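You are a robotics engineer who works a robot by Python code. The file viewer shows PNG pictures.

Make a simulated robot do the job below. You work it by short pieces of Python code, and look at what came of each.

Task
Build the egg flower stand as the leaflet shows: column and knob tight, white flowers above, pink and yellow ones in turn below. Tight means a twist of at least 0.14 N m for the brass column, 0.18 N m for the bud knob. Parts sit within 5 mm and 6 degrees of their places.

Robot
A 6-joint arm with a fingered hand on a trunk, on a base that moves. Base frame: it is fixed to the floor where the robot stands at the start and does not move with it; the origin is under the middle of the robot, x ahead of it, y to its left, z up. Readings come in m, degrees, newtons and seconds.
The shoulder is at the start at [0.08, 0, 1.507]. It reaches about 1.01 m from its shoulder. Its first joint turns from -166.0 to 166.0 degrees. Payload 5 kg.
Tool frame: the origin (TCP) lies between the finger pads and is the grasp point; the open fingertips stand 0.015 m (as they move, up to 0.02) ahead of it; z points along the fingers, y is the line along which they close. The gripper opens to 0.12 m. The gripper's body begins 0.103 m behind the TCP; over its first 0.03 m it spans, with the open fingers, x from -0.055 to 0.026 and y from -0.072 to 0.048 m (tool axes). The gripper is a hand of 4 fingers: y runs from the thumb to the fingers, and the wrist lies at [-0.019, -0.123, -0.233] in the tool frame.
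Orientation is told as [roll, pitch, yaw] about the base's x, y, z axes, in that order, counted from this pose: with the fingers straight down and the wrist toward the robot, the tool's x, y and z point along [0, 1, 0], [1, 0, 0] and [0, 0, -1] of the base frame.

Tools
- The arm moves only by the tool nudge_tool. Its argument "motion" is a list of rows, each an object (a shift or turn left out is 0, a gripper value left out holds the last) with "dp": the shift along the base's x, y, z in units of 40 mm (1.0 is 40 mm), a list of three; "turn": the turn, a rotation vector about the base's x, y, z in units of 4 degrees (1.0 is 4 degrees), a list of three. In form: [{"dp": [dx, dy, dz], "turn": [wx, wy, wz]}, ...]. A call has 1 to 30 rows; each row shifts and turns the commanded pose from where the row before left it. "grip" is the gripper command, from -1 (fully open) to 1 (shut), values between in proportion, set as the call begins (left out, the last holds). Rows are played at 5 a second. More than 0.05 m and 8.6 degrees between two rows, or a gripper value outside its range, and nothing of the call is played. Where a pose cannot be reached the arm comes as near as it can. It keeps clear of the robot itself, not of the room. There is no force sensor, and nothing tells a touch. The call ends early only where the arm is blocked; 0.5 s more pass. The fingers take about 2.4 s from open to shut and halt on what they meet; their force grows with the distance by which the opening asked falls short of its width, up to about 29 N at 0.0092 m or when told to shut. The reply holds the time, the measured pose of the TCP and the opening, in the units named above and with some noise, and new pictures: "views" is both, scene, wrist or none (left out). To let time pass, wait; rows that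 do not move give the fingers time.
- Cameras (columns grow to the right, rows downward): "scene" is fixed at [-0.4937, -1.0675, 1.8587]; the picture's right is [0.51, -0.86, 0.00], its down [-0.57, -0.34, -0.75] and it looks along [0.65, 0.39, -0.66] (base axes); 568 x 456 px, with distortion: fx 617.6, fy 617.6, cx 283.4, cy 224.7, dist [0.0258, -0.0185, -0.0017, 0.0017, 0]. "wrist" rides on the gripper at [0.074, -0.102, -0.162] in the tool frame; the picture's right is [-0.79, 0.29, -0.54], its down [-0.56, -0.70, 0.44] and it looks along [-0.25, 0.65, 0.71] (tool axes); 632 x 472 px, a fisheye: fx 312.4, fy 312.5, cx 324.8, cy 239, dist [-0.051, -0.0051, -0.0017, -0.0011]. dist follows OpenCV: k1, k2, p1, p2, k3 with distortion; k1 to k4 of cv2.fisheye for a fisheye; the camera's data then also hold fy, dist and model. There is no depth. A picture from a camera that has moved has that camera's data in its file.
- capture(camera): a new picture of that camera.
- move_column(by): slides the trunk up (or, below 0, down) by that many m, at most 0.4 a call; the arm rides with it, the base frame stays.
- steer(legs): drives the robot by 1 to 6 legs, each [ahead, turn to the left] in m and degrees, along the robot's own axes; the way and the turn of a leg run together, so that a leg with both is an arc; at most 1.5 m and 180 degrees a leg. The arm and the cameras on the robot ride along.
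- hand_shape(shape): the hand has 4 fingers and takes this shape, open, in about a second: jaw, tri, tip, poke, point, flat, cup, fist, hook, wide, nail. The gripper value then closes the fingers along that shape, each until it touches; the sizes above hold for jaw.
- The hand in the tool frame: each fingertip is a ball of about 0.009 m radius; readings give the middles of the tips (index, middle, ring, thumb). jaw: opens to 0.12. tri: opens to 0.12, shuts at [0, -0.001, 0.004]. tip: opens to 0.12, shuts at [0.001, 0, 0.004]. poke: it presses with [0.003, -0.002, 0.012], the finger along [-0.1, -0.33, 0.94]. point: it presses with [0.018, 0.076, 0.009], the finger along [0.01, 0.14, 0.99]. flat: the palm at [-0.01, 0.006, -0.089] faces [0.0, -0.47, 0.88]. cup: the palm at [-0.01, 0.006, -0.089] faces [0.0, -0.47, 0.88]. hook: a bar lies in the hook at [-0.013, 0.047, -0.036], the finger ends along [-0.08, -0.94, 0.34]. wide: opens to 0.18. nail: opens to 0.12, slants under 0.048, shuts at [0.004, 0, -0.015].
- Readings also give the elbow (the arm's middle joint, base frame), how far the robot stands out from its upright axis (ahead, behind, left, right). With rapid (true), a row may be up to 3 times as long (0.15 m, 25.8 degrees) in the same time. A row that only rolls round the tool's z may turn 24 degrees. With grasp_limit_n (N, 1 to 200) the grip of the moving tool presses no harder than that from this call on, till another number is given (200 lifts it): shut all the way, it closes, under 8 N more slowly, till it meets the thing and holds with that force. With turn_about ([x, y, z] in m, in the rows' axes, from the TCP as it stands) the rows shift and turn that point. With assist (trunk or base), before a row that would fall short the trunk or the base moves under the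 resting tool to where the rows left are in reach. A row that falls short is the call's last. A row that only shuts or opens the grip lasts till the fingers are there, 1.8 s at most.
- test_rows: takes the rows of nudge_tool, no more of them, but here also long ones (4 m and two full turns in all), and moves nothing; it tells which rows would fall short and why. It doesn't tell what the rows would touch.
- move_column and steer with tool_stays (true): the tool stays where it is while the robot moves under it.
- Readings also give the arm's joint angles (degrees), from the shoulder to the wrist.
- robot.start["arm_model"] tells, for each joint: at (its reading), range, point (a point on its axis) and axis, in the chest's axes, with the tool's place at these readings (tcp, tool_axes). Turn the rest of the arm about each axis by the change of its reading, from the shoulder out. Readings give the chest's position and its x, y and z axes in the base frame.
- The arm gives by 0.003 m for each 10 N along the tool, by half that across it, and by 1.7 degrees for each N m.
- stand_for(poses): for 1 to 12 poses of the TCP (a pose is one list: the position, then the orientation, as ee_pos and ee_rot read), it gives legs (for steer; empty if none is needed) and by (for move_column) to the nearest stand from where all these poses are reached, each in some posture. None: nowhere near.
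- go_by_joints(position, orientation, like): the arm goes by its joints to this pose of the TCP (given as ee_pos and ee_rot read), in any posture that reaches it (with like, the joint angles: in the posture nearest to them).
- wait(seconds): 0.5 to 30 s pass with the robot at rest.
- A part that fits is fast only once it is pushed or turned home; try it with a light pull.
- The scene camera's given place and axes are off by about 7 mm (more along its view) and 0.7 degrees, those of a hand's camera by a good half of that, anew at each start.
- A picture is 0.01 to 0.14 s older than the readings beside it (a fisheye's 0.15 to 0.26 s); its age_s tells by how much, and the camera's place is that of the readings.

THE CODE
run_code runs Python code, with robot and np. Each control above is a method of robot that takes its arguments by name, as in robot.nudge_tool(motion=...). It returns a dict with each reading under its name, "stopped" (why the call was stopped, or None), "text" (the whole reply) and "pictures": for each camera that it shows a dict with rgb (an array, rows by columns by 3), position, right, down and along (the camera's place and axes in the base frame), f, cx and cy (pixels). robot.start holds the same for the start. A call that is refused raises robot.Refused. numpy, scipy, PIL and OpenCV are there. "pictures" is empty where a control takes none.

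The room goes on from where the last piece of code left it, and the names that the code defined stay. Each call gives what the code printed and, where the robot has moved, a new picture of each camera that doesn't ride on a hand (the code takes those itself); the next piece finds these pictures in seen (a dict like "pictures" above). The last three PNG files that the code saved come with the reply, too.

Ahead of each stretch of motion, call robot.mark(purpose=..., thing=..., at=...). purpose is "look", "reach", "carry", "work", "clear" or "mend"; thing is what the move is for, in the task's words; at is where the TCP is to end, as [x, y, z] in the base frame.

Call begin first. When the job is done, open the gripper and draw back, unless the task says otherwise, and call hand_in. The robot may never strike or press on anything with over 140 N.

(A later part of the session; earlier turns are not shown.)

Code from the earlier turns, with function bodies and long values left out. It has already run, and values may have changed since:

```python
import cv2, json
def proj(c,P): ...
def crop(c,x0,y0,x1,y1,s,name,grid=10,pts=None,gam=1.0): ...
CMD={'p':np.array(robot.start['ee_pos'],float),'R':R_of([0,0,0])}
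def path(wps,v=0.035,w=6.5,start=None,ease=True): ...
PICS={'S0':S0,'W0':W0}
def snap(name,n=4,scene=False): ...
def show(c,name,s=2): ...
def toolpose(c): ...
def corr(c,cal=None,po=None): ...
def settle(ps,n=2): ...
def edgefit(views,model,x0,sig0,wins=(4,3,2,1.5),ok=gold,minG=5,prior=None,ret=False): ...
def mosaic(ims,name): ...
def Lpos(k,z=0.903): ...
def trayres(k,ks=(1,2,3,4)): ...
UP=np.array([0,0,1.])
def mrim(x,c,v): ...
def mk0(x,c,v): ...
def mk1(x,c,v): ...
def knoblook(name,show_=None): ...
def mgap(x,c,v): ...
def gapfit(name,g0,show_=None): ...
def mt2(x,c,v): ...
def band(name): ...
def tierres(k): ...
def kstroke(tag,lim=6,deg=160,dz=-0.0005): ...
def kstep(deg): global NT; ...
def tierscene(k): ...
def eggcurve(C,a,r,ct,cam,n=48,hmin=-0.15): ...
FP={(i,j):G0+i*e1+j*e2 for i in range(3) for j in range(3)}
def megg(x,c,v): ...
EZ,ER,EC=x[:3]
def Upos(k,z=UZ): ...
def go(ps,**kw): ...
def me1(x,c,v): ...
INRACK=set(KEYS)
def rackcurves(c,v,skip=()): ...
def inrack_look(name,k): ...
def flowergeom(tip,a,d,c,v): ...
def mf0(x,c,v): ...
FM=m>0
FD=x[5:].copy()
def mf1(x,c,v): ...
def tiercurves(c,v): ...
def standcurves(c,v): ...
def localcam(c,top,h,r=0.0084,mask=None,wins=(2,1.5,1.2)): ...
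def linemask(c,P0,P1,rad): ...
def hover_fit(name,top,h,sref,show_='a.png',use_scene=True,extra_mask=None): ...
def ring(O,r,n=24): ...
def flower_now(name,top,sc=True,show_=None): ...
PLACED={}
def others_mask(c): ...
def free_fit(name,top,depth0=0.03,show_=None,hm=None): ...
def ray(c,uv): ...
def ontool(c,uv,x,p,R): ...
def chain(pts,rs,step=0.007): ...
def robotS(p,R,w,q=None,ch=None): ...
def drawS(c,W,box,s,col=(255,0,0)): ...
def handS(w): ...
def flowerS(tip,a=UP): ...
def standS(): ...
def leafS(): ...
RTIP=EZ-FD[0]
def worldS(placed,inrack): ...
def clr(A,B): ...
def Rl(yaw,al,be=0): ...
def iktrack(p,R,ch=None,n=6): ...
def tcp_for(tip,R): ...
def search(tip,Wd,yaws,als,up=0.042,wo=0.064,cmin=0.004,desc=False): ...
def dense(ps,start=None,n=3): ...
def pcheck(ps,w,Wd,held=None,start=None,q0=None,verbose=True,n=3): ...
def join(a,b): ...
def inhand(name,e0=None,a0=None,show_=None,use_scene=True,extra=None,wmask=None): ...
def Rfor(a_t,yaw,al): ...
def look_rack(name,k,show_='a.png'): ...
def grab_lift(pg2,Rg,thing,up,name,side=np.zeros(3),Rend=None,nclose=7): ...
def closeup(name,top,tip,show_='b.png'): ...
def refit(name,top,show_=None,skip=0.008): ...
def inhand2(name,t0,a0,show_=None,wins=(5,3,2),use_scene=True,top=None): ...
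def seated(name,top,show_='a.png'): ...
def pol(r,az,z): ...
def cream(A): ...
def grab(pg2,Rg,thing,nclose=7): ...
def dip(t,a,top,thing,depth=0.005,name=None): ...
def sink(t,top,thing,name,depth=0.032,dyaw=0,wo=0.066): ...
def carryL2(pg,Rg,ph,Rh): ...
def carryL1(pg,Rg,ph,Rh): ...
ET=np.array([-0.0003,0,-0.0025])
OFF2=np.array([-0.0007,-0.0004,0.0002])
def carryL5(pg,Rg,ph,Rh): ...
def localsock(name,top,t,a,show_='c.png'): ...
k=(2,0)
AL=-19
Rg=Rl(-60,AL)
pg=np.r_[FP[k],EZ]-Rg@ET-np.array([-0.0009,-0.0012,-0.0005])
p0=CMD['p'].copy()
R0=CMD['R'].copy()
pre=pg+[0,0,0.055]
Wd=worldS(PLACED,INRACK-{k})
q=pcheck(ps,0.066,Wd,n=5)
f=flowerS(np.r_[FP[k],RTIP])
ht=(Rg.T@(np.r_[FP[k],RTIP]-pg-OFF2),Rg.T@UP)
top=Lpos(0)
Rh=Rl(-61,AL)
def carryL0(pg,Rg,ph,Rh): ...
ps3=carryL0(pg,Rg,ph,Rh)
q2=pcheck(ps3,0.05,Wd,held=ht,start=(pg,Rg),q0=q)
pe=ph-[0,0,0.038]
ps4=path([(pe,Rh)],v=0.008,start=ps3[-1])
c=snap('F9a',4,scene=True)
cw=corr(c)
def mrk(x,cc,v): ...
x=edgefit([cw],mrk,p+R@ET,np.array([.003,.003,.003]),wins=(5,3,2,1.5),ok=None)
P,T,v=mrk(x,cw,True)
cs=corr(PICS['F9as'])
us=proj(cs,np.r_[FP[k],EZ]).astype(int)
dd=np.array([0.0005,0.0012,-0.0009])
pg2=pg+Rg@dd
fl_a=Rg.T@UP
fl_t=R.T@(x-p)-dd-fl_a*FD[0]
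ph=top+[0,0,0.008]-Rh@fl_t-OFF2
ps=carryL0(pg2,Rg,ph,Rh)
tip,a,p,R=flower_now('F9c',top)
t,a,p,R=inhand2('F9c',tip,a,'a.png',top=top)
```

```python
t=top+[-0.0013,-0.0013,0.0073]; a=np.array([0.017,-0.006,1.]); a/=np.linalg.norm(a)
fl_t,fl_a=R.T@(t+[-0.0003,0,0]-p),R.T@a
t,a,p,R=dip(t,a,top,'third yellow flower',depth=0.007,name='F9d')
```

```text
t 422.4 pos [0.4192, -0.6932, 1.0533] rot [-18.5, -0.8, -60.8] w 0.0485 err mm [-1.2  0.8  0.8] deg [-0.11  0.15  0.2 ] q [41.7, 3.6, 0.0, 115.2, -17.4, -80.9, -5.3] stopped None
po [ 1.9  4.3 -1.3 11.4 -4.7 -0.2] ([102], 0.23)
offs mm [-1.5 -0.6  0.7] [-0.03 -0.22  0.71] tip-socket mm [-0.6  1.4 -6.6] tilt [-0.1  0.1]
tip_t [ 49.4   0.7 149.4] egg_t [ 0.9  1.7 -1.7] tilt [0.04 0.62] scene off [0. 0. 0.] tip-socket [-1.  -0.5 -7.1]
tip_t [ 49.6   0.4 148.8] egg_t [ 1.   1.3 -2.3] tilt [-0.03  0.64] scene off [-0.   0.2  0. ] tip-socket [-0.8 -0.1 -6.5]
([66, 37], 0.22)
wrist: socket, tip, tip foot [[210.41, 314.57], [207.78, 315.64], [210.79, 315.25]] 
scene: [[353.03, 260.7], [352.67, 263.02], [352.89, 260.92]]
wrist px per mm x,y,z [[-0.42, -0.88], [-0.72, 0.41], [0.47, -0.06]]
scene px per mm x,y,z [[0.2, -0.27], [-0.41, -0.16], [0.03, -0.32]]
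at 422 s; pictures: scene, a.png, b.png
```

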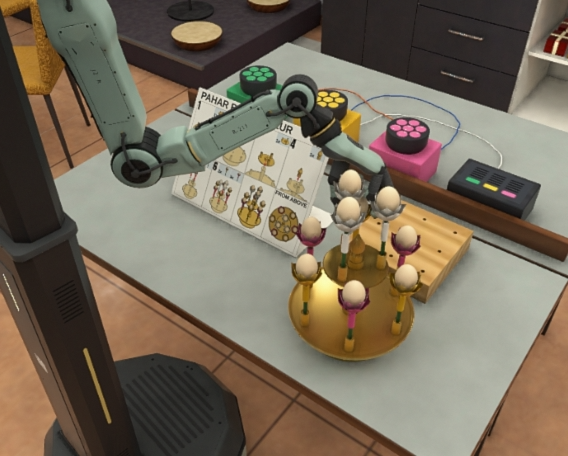

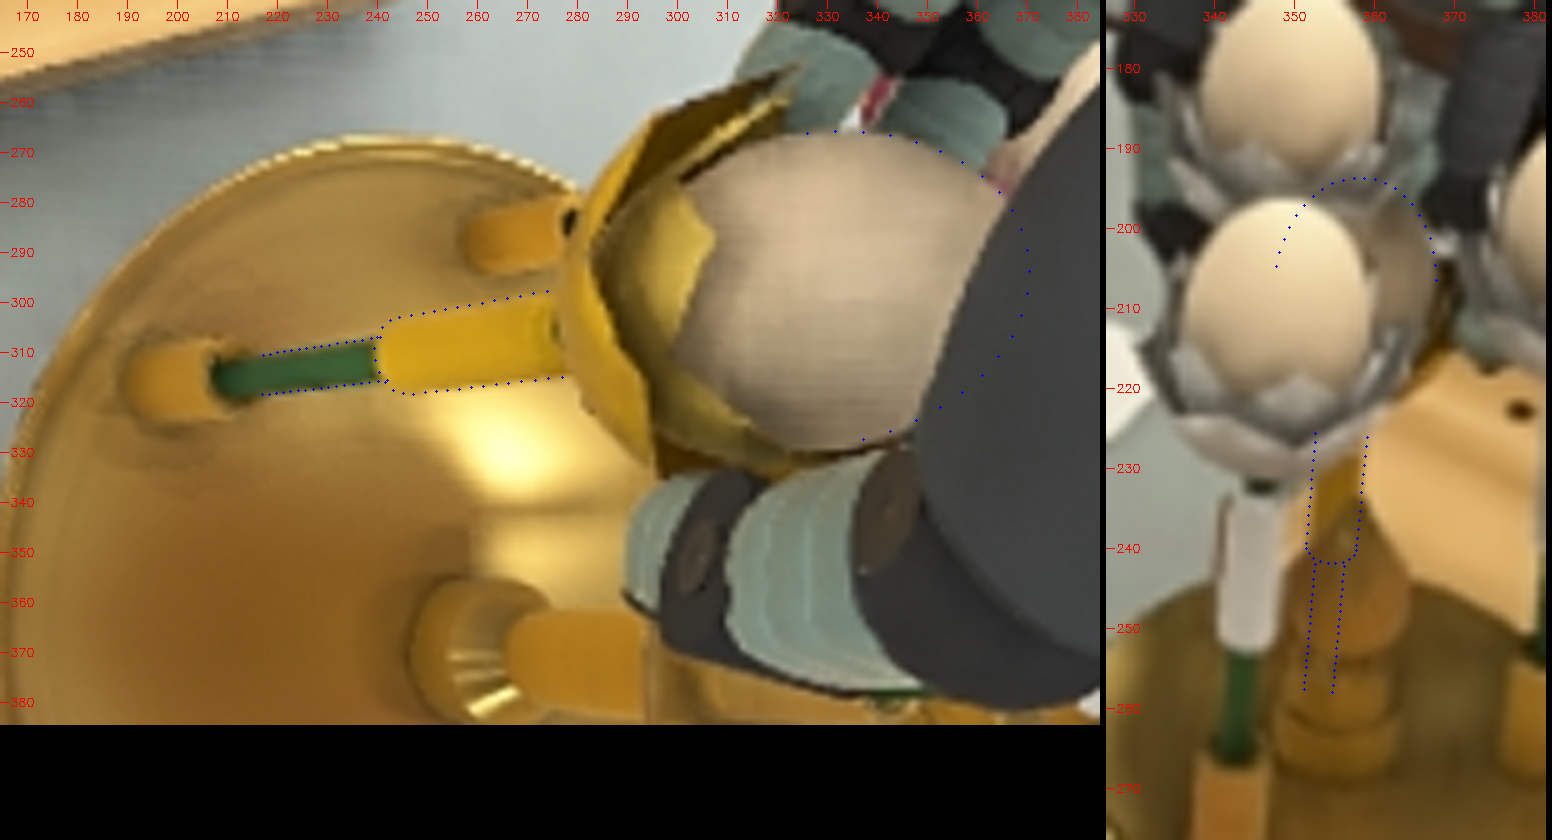

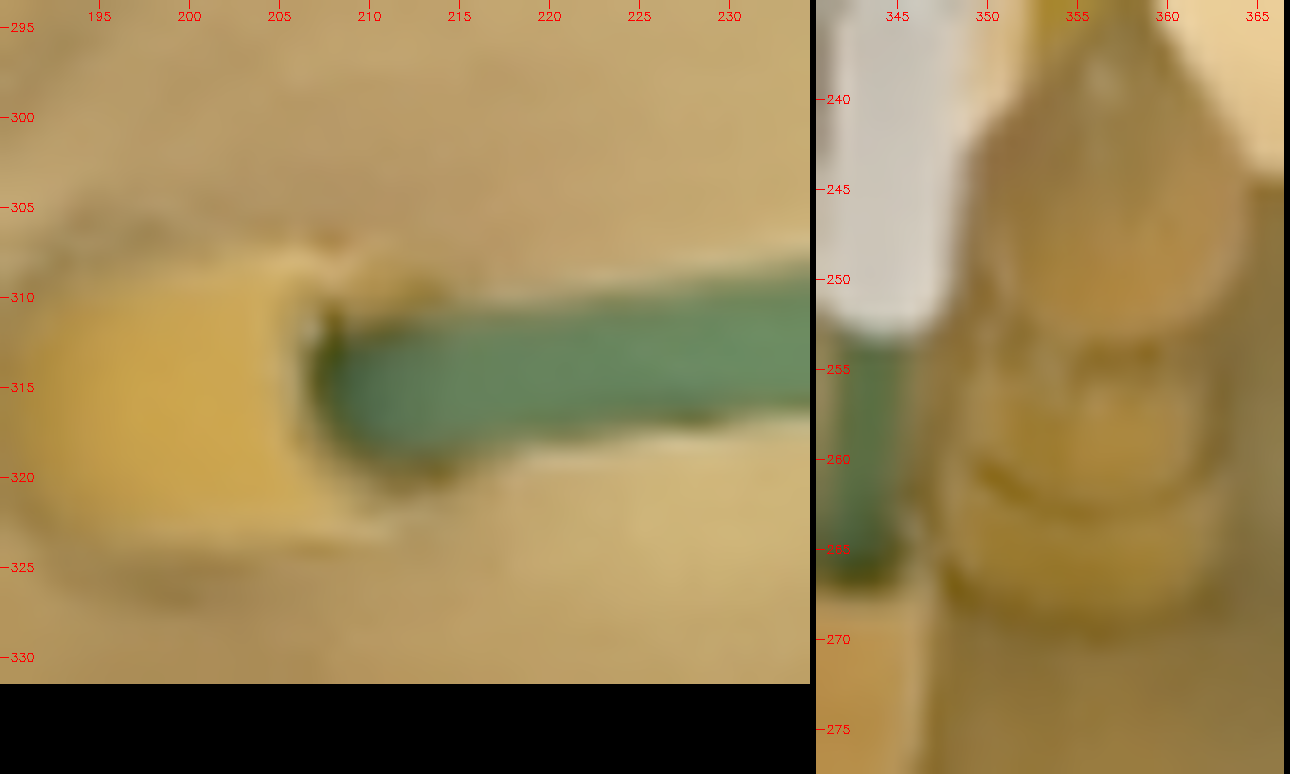

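```python
t2=top+np.array([-0.0006,0.0015,-0.0067])
t,a,p,R=sink(t2,top,'third yellow flower','F9g',depth=0.0298,wo=0.066)
```

```text
rows 6 margin 32.0 err 0.0 q end [ 42.   3.   0. 112. -18. -77.  -4.]
 hand: [(19, 'ring', 'U1'), 20, (19, 'palm', 'U1'), (18, 'palm', 'U1'), (17, 'palm', 'U1'), (17, 'palm', 'U1')]
t 424.0 pos [0.4188, -0.6951, 1.0305] rot [-18.6, -0.7, -60.9] w 0.0485 err mm [-2.  -0.   1.1] deg [-0.07  0.28  0.1 ] q [41.7, 2.5, 0.0, 112.3, -17.6, -77.1, -4.2] stopped None
t 425.8 pos [0.4189, -0.6952, 1.0303] rot [-18.6, -0.6, -60.9] w 0.0663 err mm [-1.9 -0.1  0.9] deg [0.01 0.33 0.1 ] q [41.7, 2.6, 0.0, 112.2, -17.6, -77.1, -4.2] stopped None
held:
po [ 1.   1.1 -0.6  7.9 -1.9 -0.4] ([110], 0.29)
depth mm 30.9 tilt [-0.5 -0.1] sd [0.0008 0.0034 0.0088] ([43], 0.21)
tip_t [ 49.6   0.7 149.8] egg_t [ 0.2  2.4 -1.1] tilt [0.06 0.22] scene off [0. 0. 0.] tip-socket [ -0.8  -0.9 -31.5]
tip_t [ 49.9   0.5 149.1] egg_t [ 0.3  2.  -1.7] tilt [-0.05  0.21] scene off [-0.1  0.1 -0. ] tip-socket [ -0.5  -0.4 -31. ]
([51, 20], 0.18)
free:
po [ 1.4  1.6 -0.4  9.7 -3.4  0.4] ([115], 0.28)
depth mm 31.5 tilt [ 0.7 -0. ] sd [0.0007 0.003  0.0085] ([53], 0.2)
tip_t [ 49.5   0.4 149.3] egg_t [ 3.4  2.7 -2.6] tilt [1.12 0.51] scene off [0. 0. 0.] tip-socket [ -0.7  -0.5 -31.4]
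tip_t [ 49.8   0.4 149.3] egg_t [ 2.9  2.9 -2.3] tilt [0.91 0.32] scene off [-0.   5.5  0. ] tip-socket [ -0.5  -0.4 -31.5]
([53, 36], 0.18)
at 426 s; pictures: scene, a.png
```

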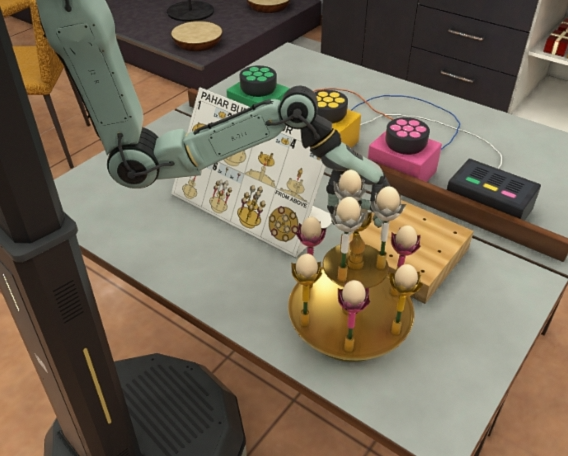

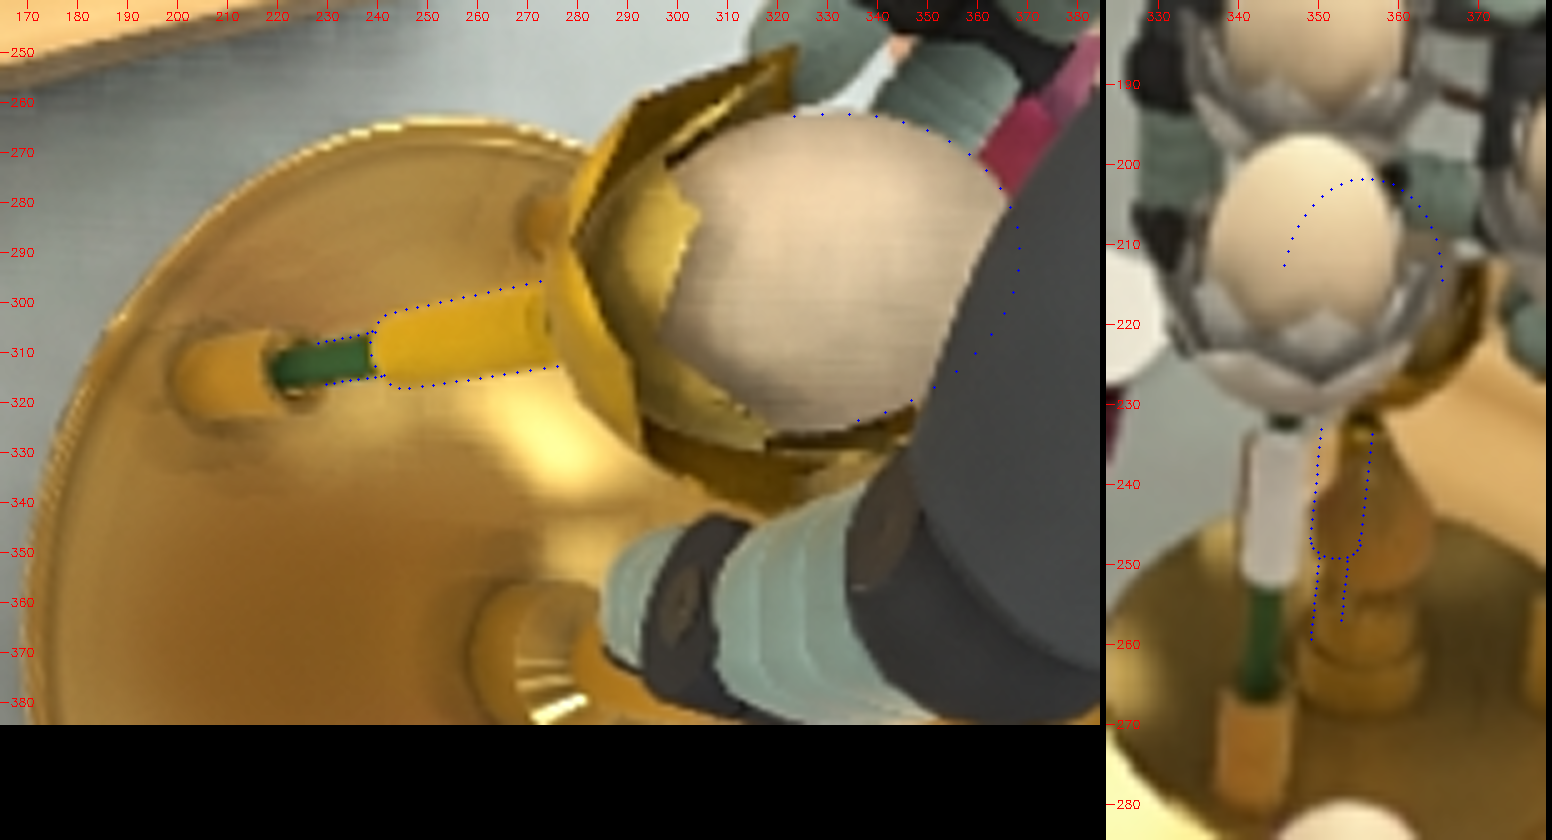

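```python
PLACED['L0']=Lpos(0)-[0,0,0.03]
p0=CMD['p'].copy(); R0=CMD['R'].copy(); pf=np.array([0.56,-0.64,1.19])
ps=path([(p0-0.03*R0[:,2]+0.002*R0[:,1],R0),(p0-0.06*R0[:,2]+[0.012,0.007,0],Rl(-61,-18)),(np.array([0.50,-0.66,1.135]),Rl(-63,-13)),(pf,Rl(-65,-6))],v=0.032)
Wd=worldS(PLACED,INRACK)
n1=4
q=pcheck(ps[:n1],0.066,Wd,n=5); pcheck(ps[n1:],0.12,Wd,start=ps[n1-1],q0=q)
robot.mark(purpose='clear',thing='egg flower stand',at=[float(x) for x in pf])
go(ps[:n1]); go(settle(ps[n1:],2),grip=-1.0)
c=snap('END',6,scene=True); s=PICS['ENDs']
show(c,'a.png',2); crop(s,265,150,485,375,5,'b.png',grid=20);
```

```text
rows 4 margin 20.3 err 0.0 q end [ 34.  10.   0. 119. -20. -95.   0.]
 hand: [(2, 'fing', 'L0'), (8, 'fing', 'L0'), 27, 49]
rows 4 margin 8.6 err 0.0 q end [  27.   21.    0.  120.  -19. -106.   10.]
 hand: [77, 103, 126, 126]
t 427.2 pos [0.4786, -0.6681, 1.1197] rot [-14.9, -0.1, -62.3] w 0.0663 err mm [-1.  -1.5  2.9] deg [-0.06 -0.05 -0.07] q [34.1, 10.6, 0.0, 119.4, -19.8, -94.6, 0.1] stopped None
t 428.6 pos [0.5573, -0.6417, 1.1904] rot [-6.0, -0.1, -65.1] w 0.1186 err mm [-2.7 -1.7  0.4] deg [-0.09 -0.04 -0.1 ] q [27.3, 20.6, 0.0, 120.2, -18.9, -106.4, 9.6] stopped None
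at 429 s; pictures: scene, a.png, b.png
```

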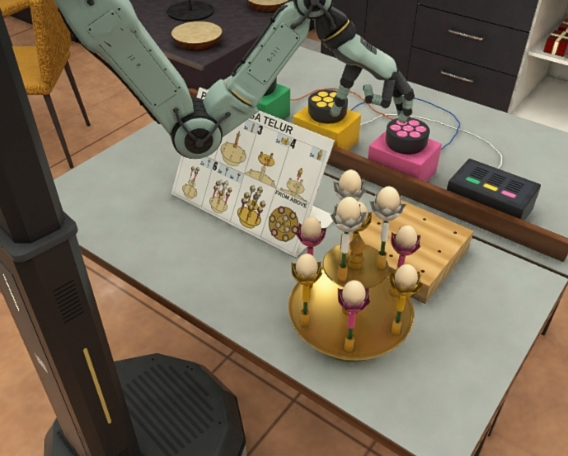

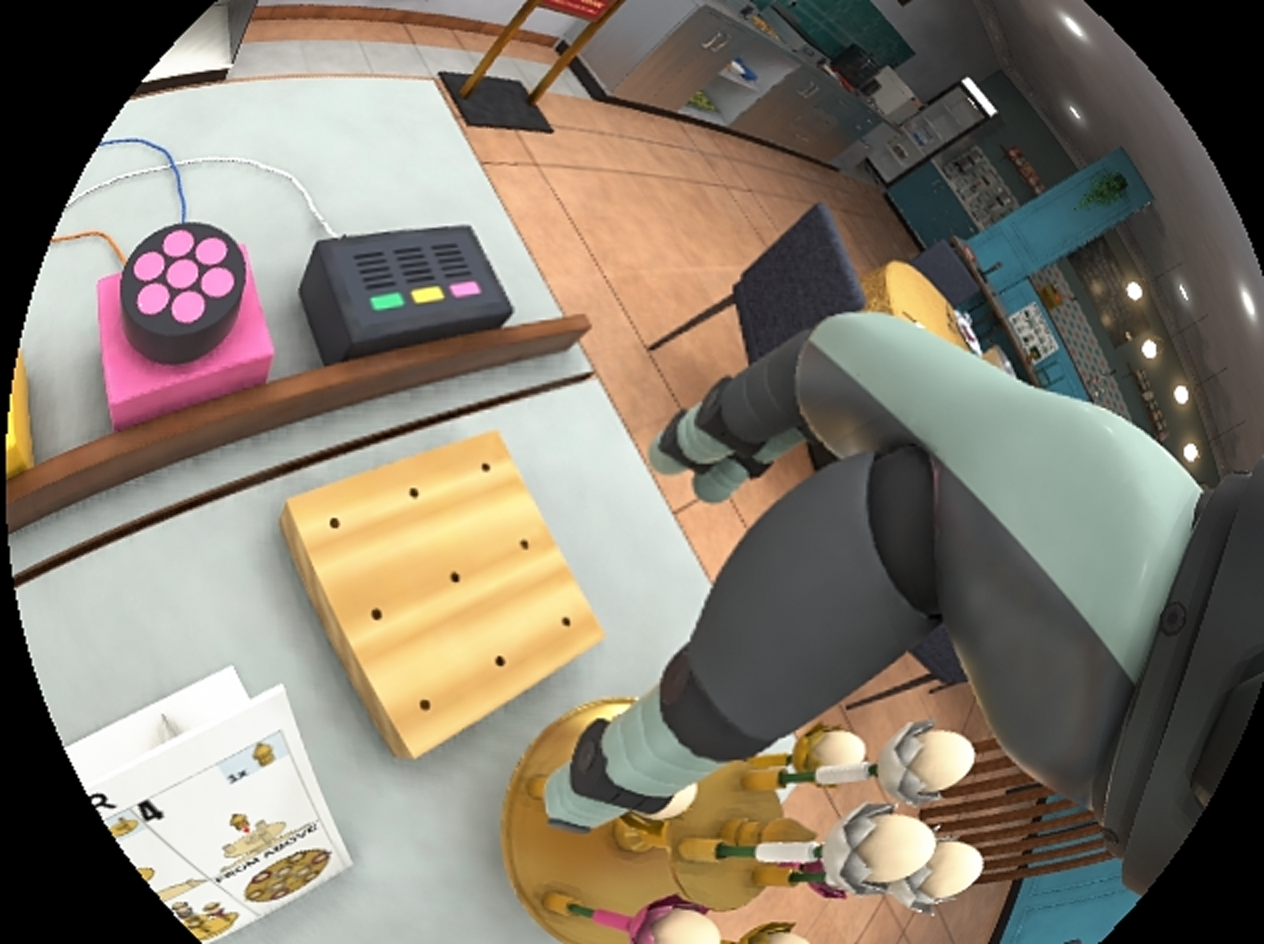

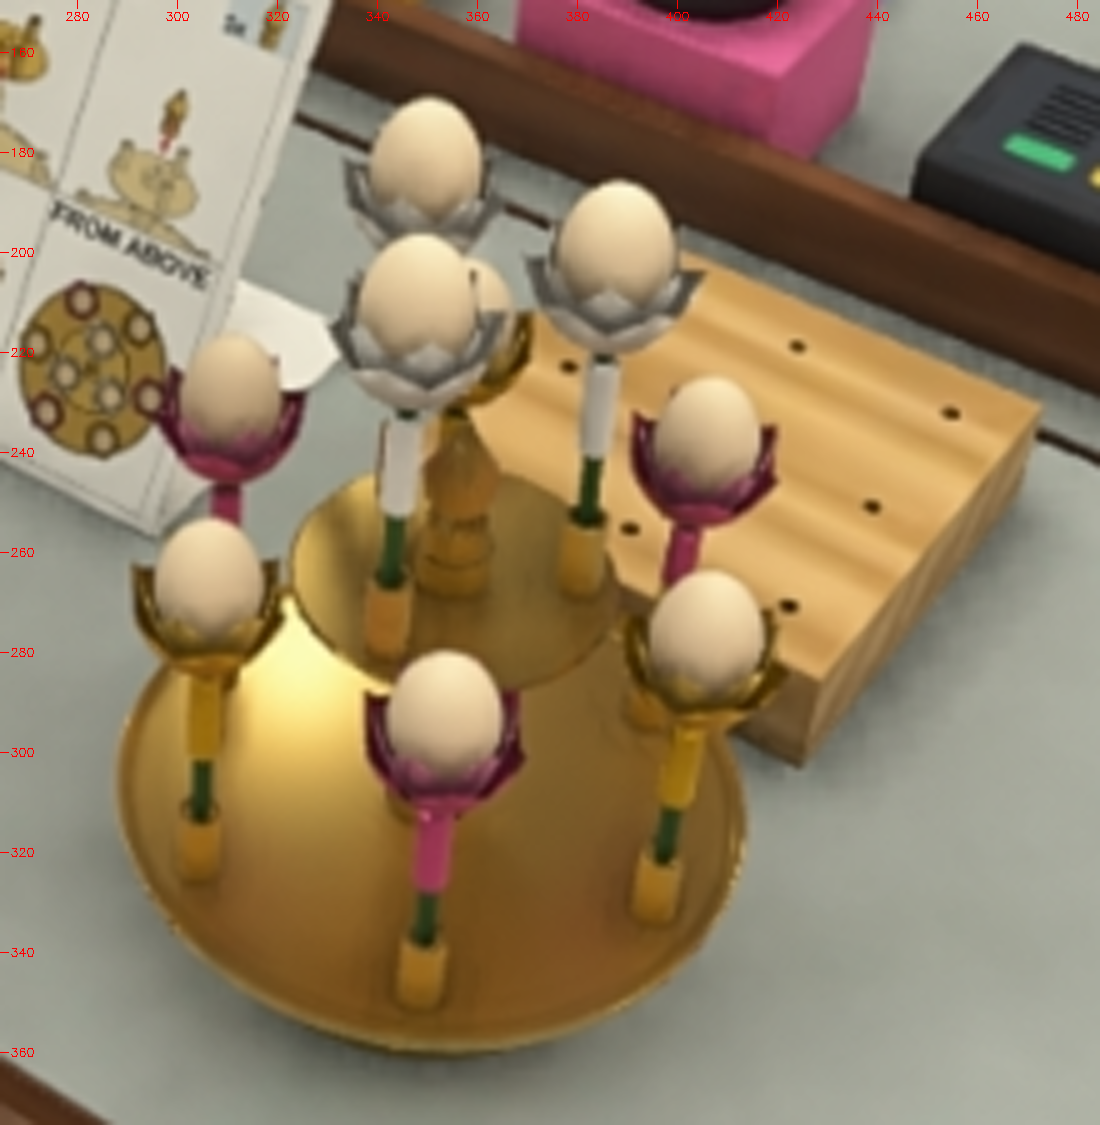

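```python
cs=corr(PICS['ENDs']); pts=[]
for k_,tp in PLACED.items():
    P,T,v=flowergeom(tp,UP,FD,cs,True); v&=P[:,2]>tp[2]+0.034; pts.append(P[v])
im1=crop(cs,280,160,430,365,5,None,grid=0,pts=proj(cs,np.concatenate(pts)))
s0=robot.start['pictures']['scene']['rgb'].astype(float); s1=PICS['ENDs']['rgb'].astype(float)
d=np.clip(np.abs(s1*s0.mean()/s1.mean()-s0).max(2)*3,0,255).astype(np.uint8)
mosaic([im1,cv2.resize(np.dstack([d]*3),None,fx=2,fy=2)],'a.png')
print(trayres('ENDs',(2,3,4)),trayres('f1ls',(2,3,4)))
for k_,tp in PLACED.items():
    e=tp+UP*FD[0]; cc=dict(cs); cc['mask']=None
    def m(x,c_,v):
        return eggcurve(e+x[0]*c_['right']+x[1]*c_['down'],UP,ER,EC,c_['position'],n=48,hmin=0.1)
    x=edgefit([cc],m,[0,0],np.array([.006,.006]),wins=(3,2,1.5),ok=None); print(k_,'egg off (right, down) mm',(x*1000).round(1),edgefit.info)
```

```text
{2: [0.4, -0.7], 3: [0.5, -0.7], 4: [0.5, -0.6]} {2: [0.0, -0.1], 3: [0.2, 0.0], 4: [0.4, 0.1]}
U2 egg off (right, down) mm [ 1.1 -4. ] ([22], 0.07)
U0 egg off (right, down) mm [-2.9 -2.2] ([19], 0.12)
U1 egg off (right, down) mm [ 0.3 -1.8] ([22], 0.08)
L4 egg off (right, down) mm [0.4 4.5] ([23], 0.14)
L3 egg off (right, down) mm [-1.8  3.5] ([23], 0.1)
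L2 egg off (right, down) mm [0.5 0.7] ([21], 0.09)
L1 egg off (right, down) mm [-0.8 -1.2] ([20], 0.17)
L5 egg off (right, down) mm [4.1 3.5] ([23], 0.14)
L0 egg off (right, down) mm [-1.  -3.2] ([13], 0.16)
at 429 s; pictures: a.png
```

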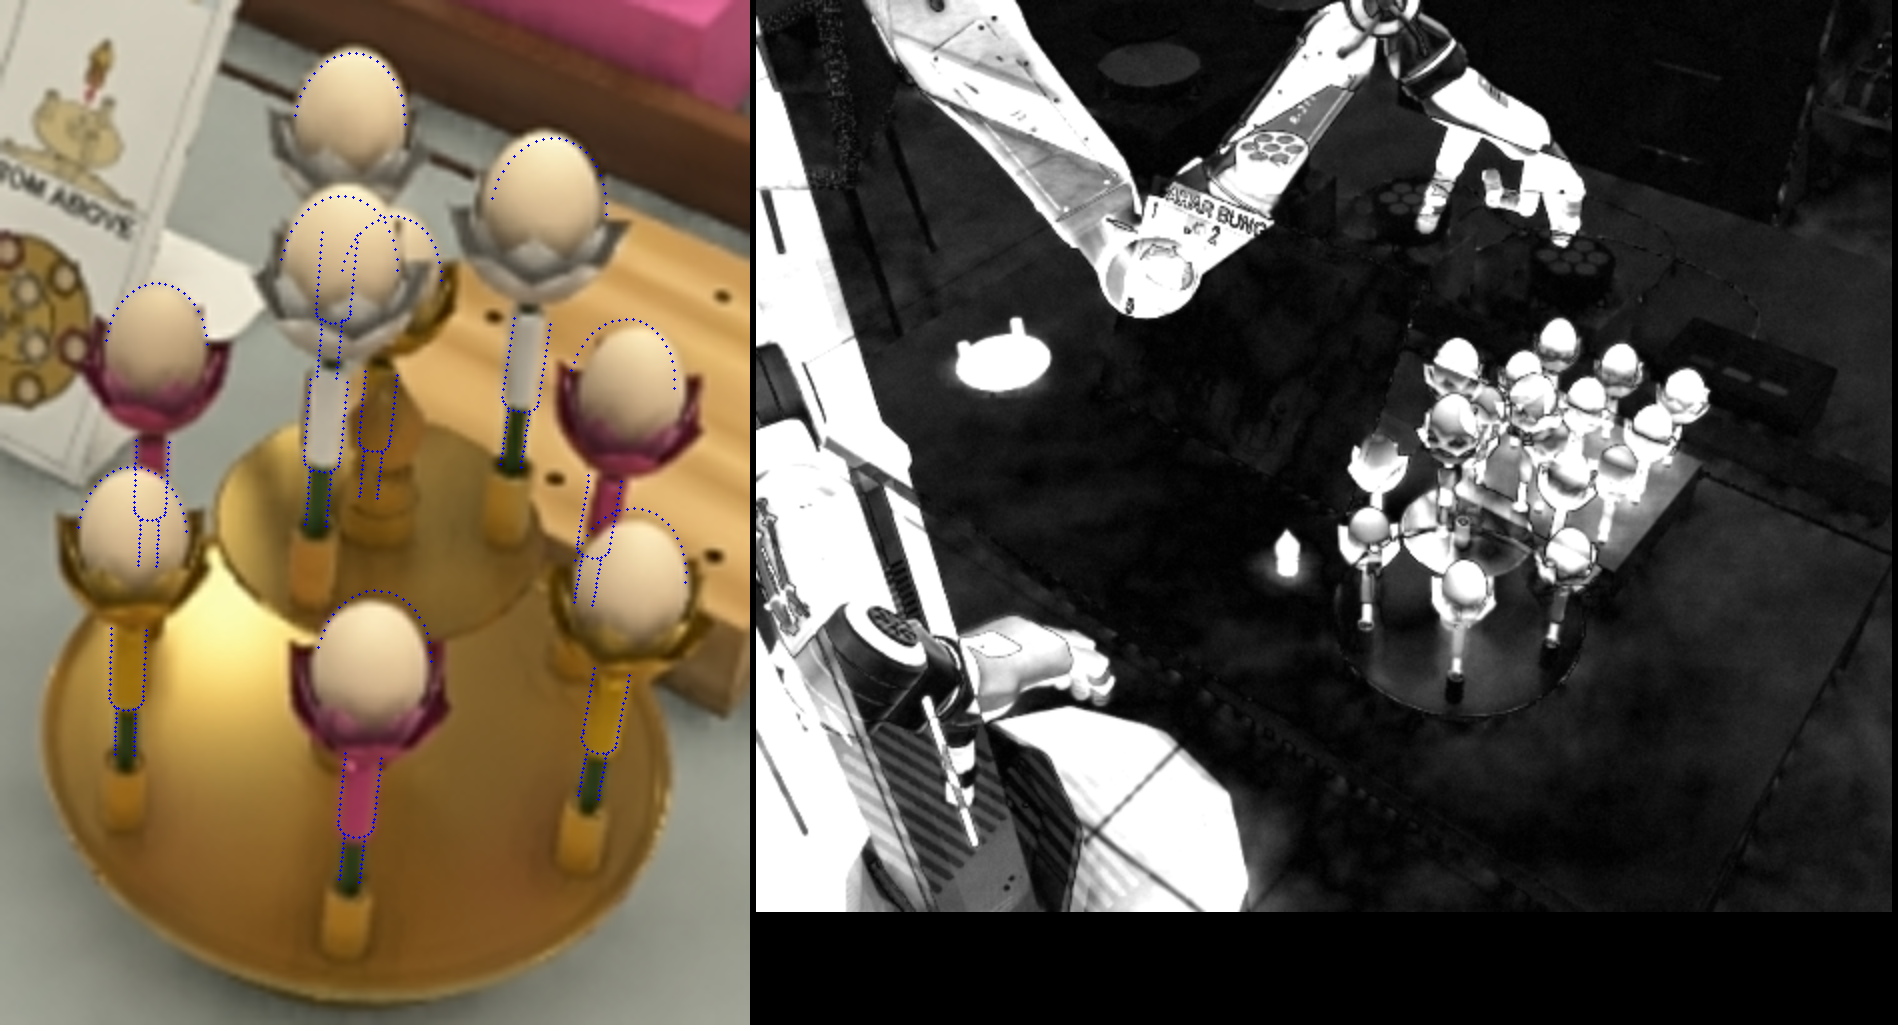

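Request:
hand_in()

```text
Handed in.
```

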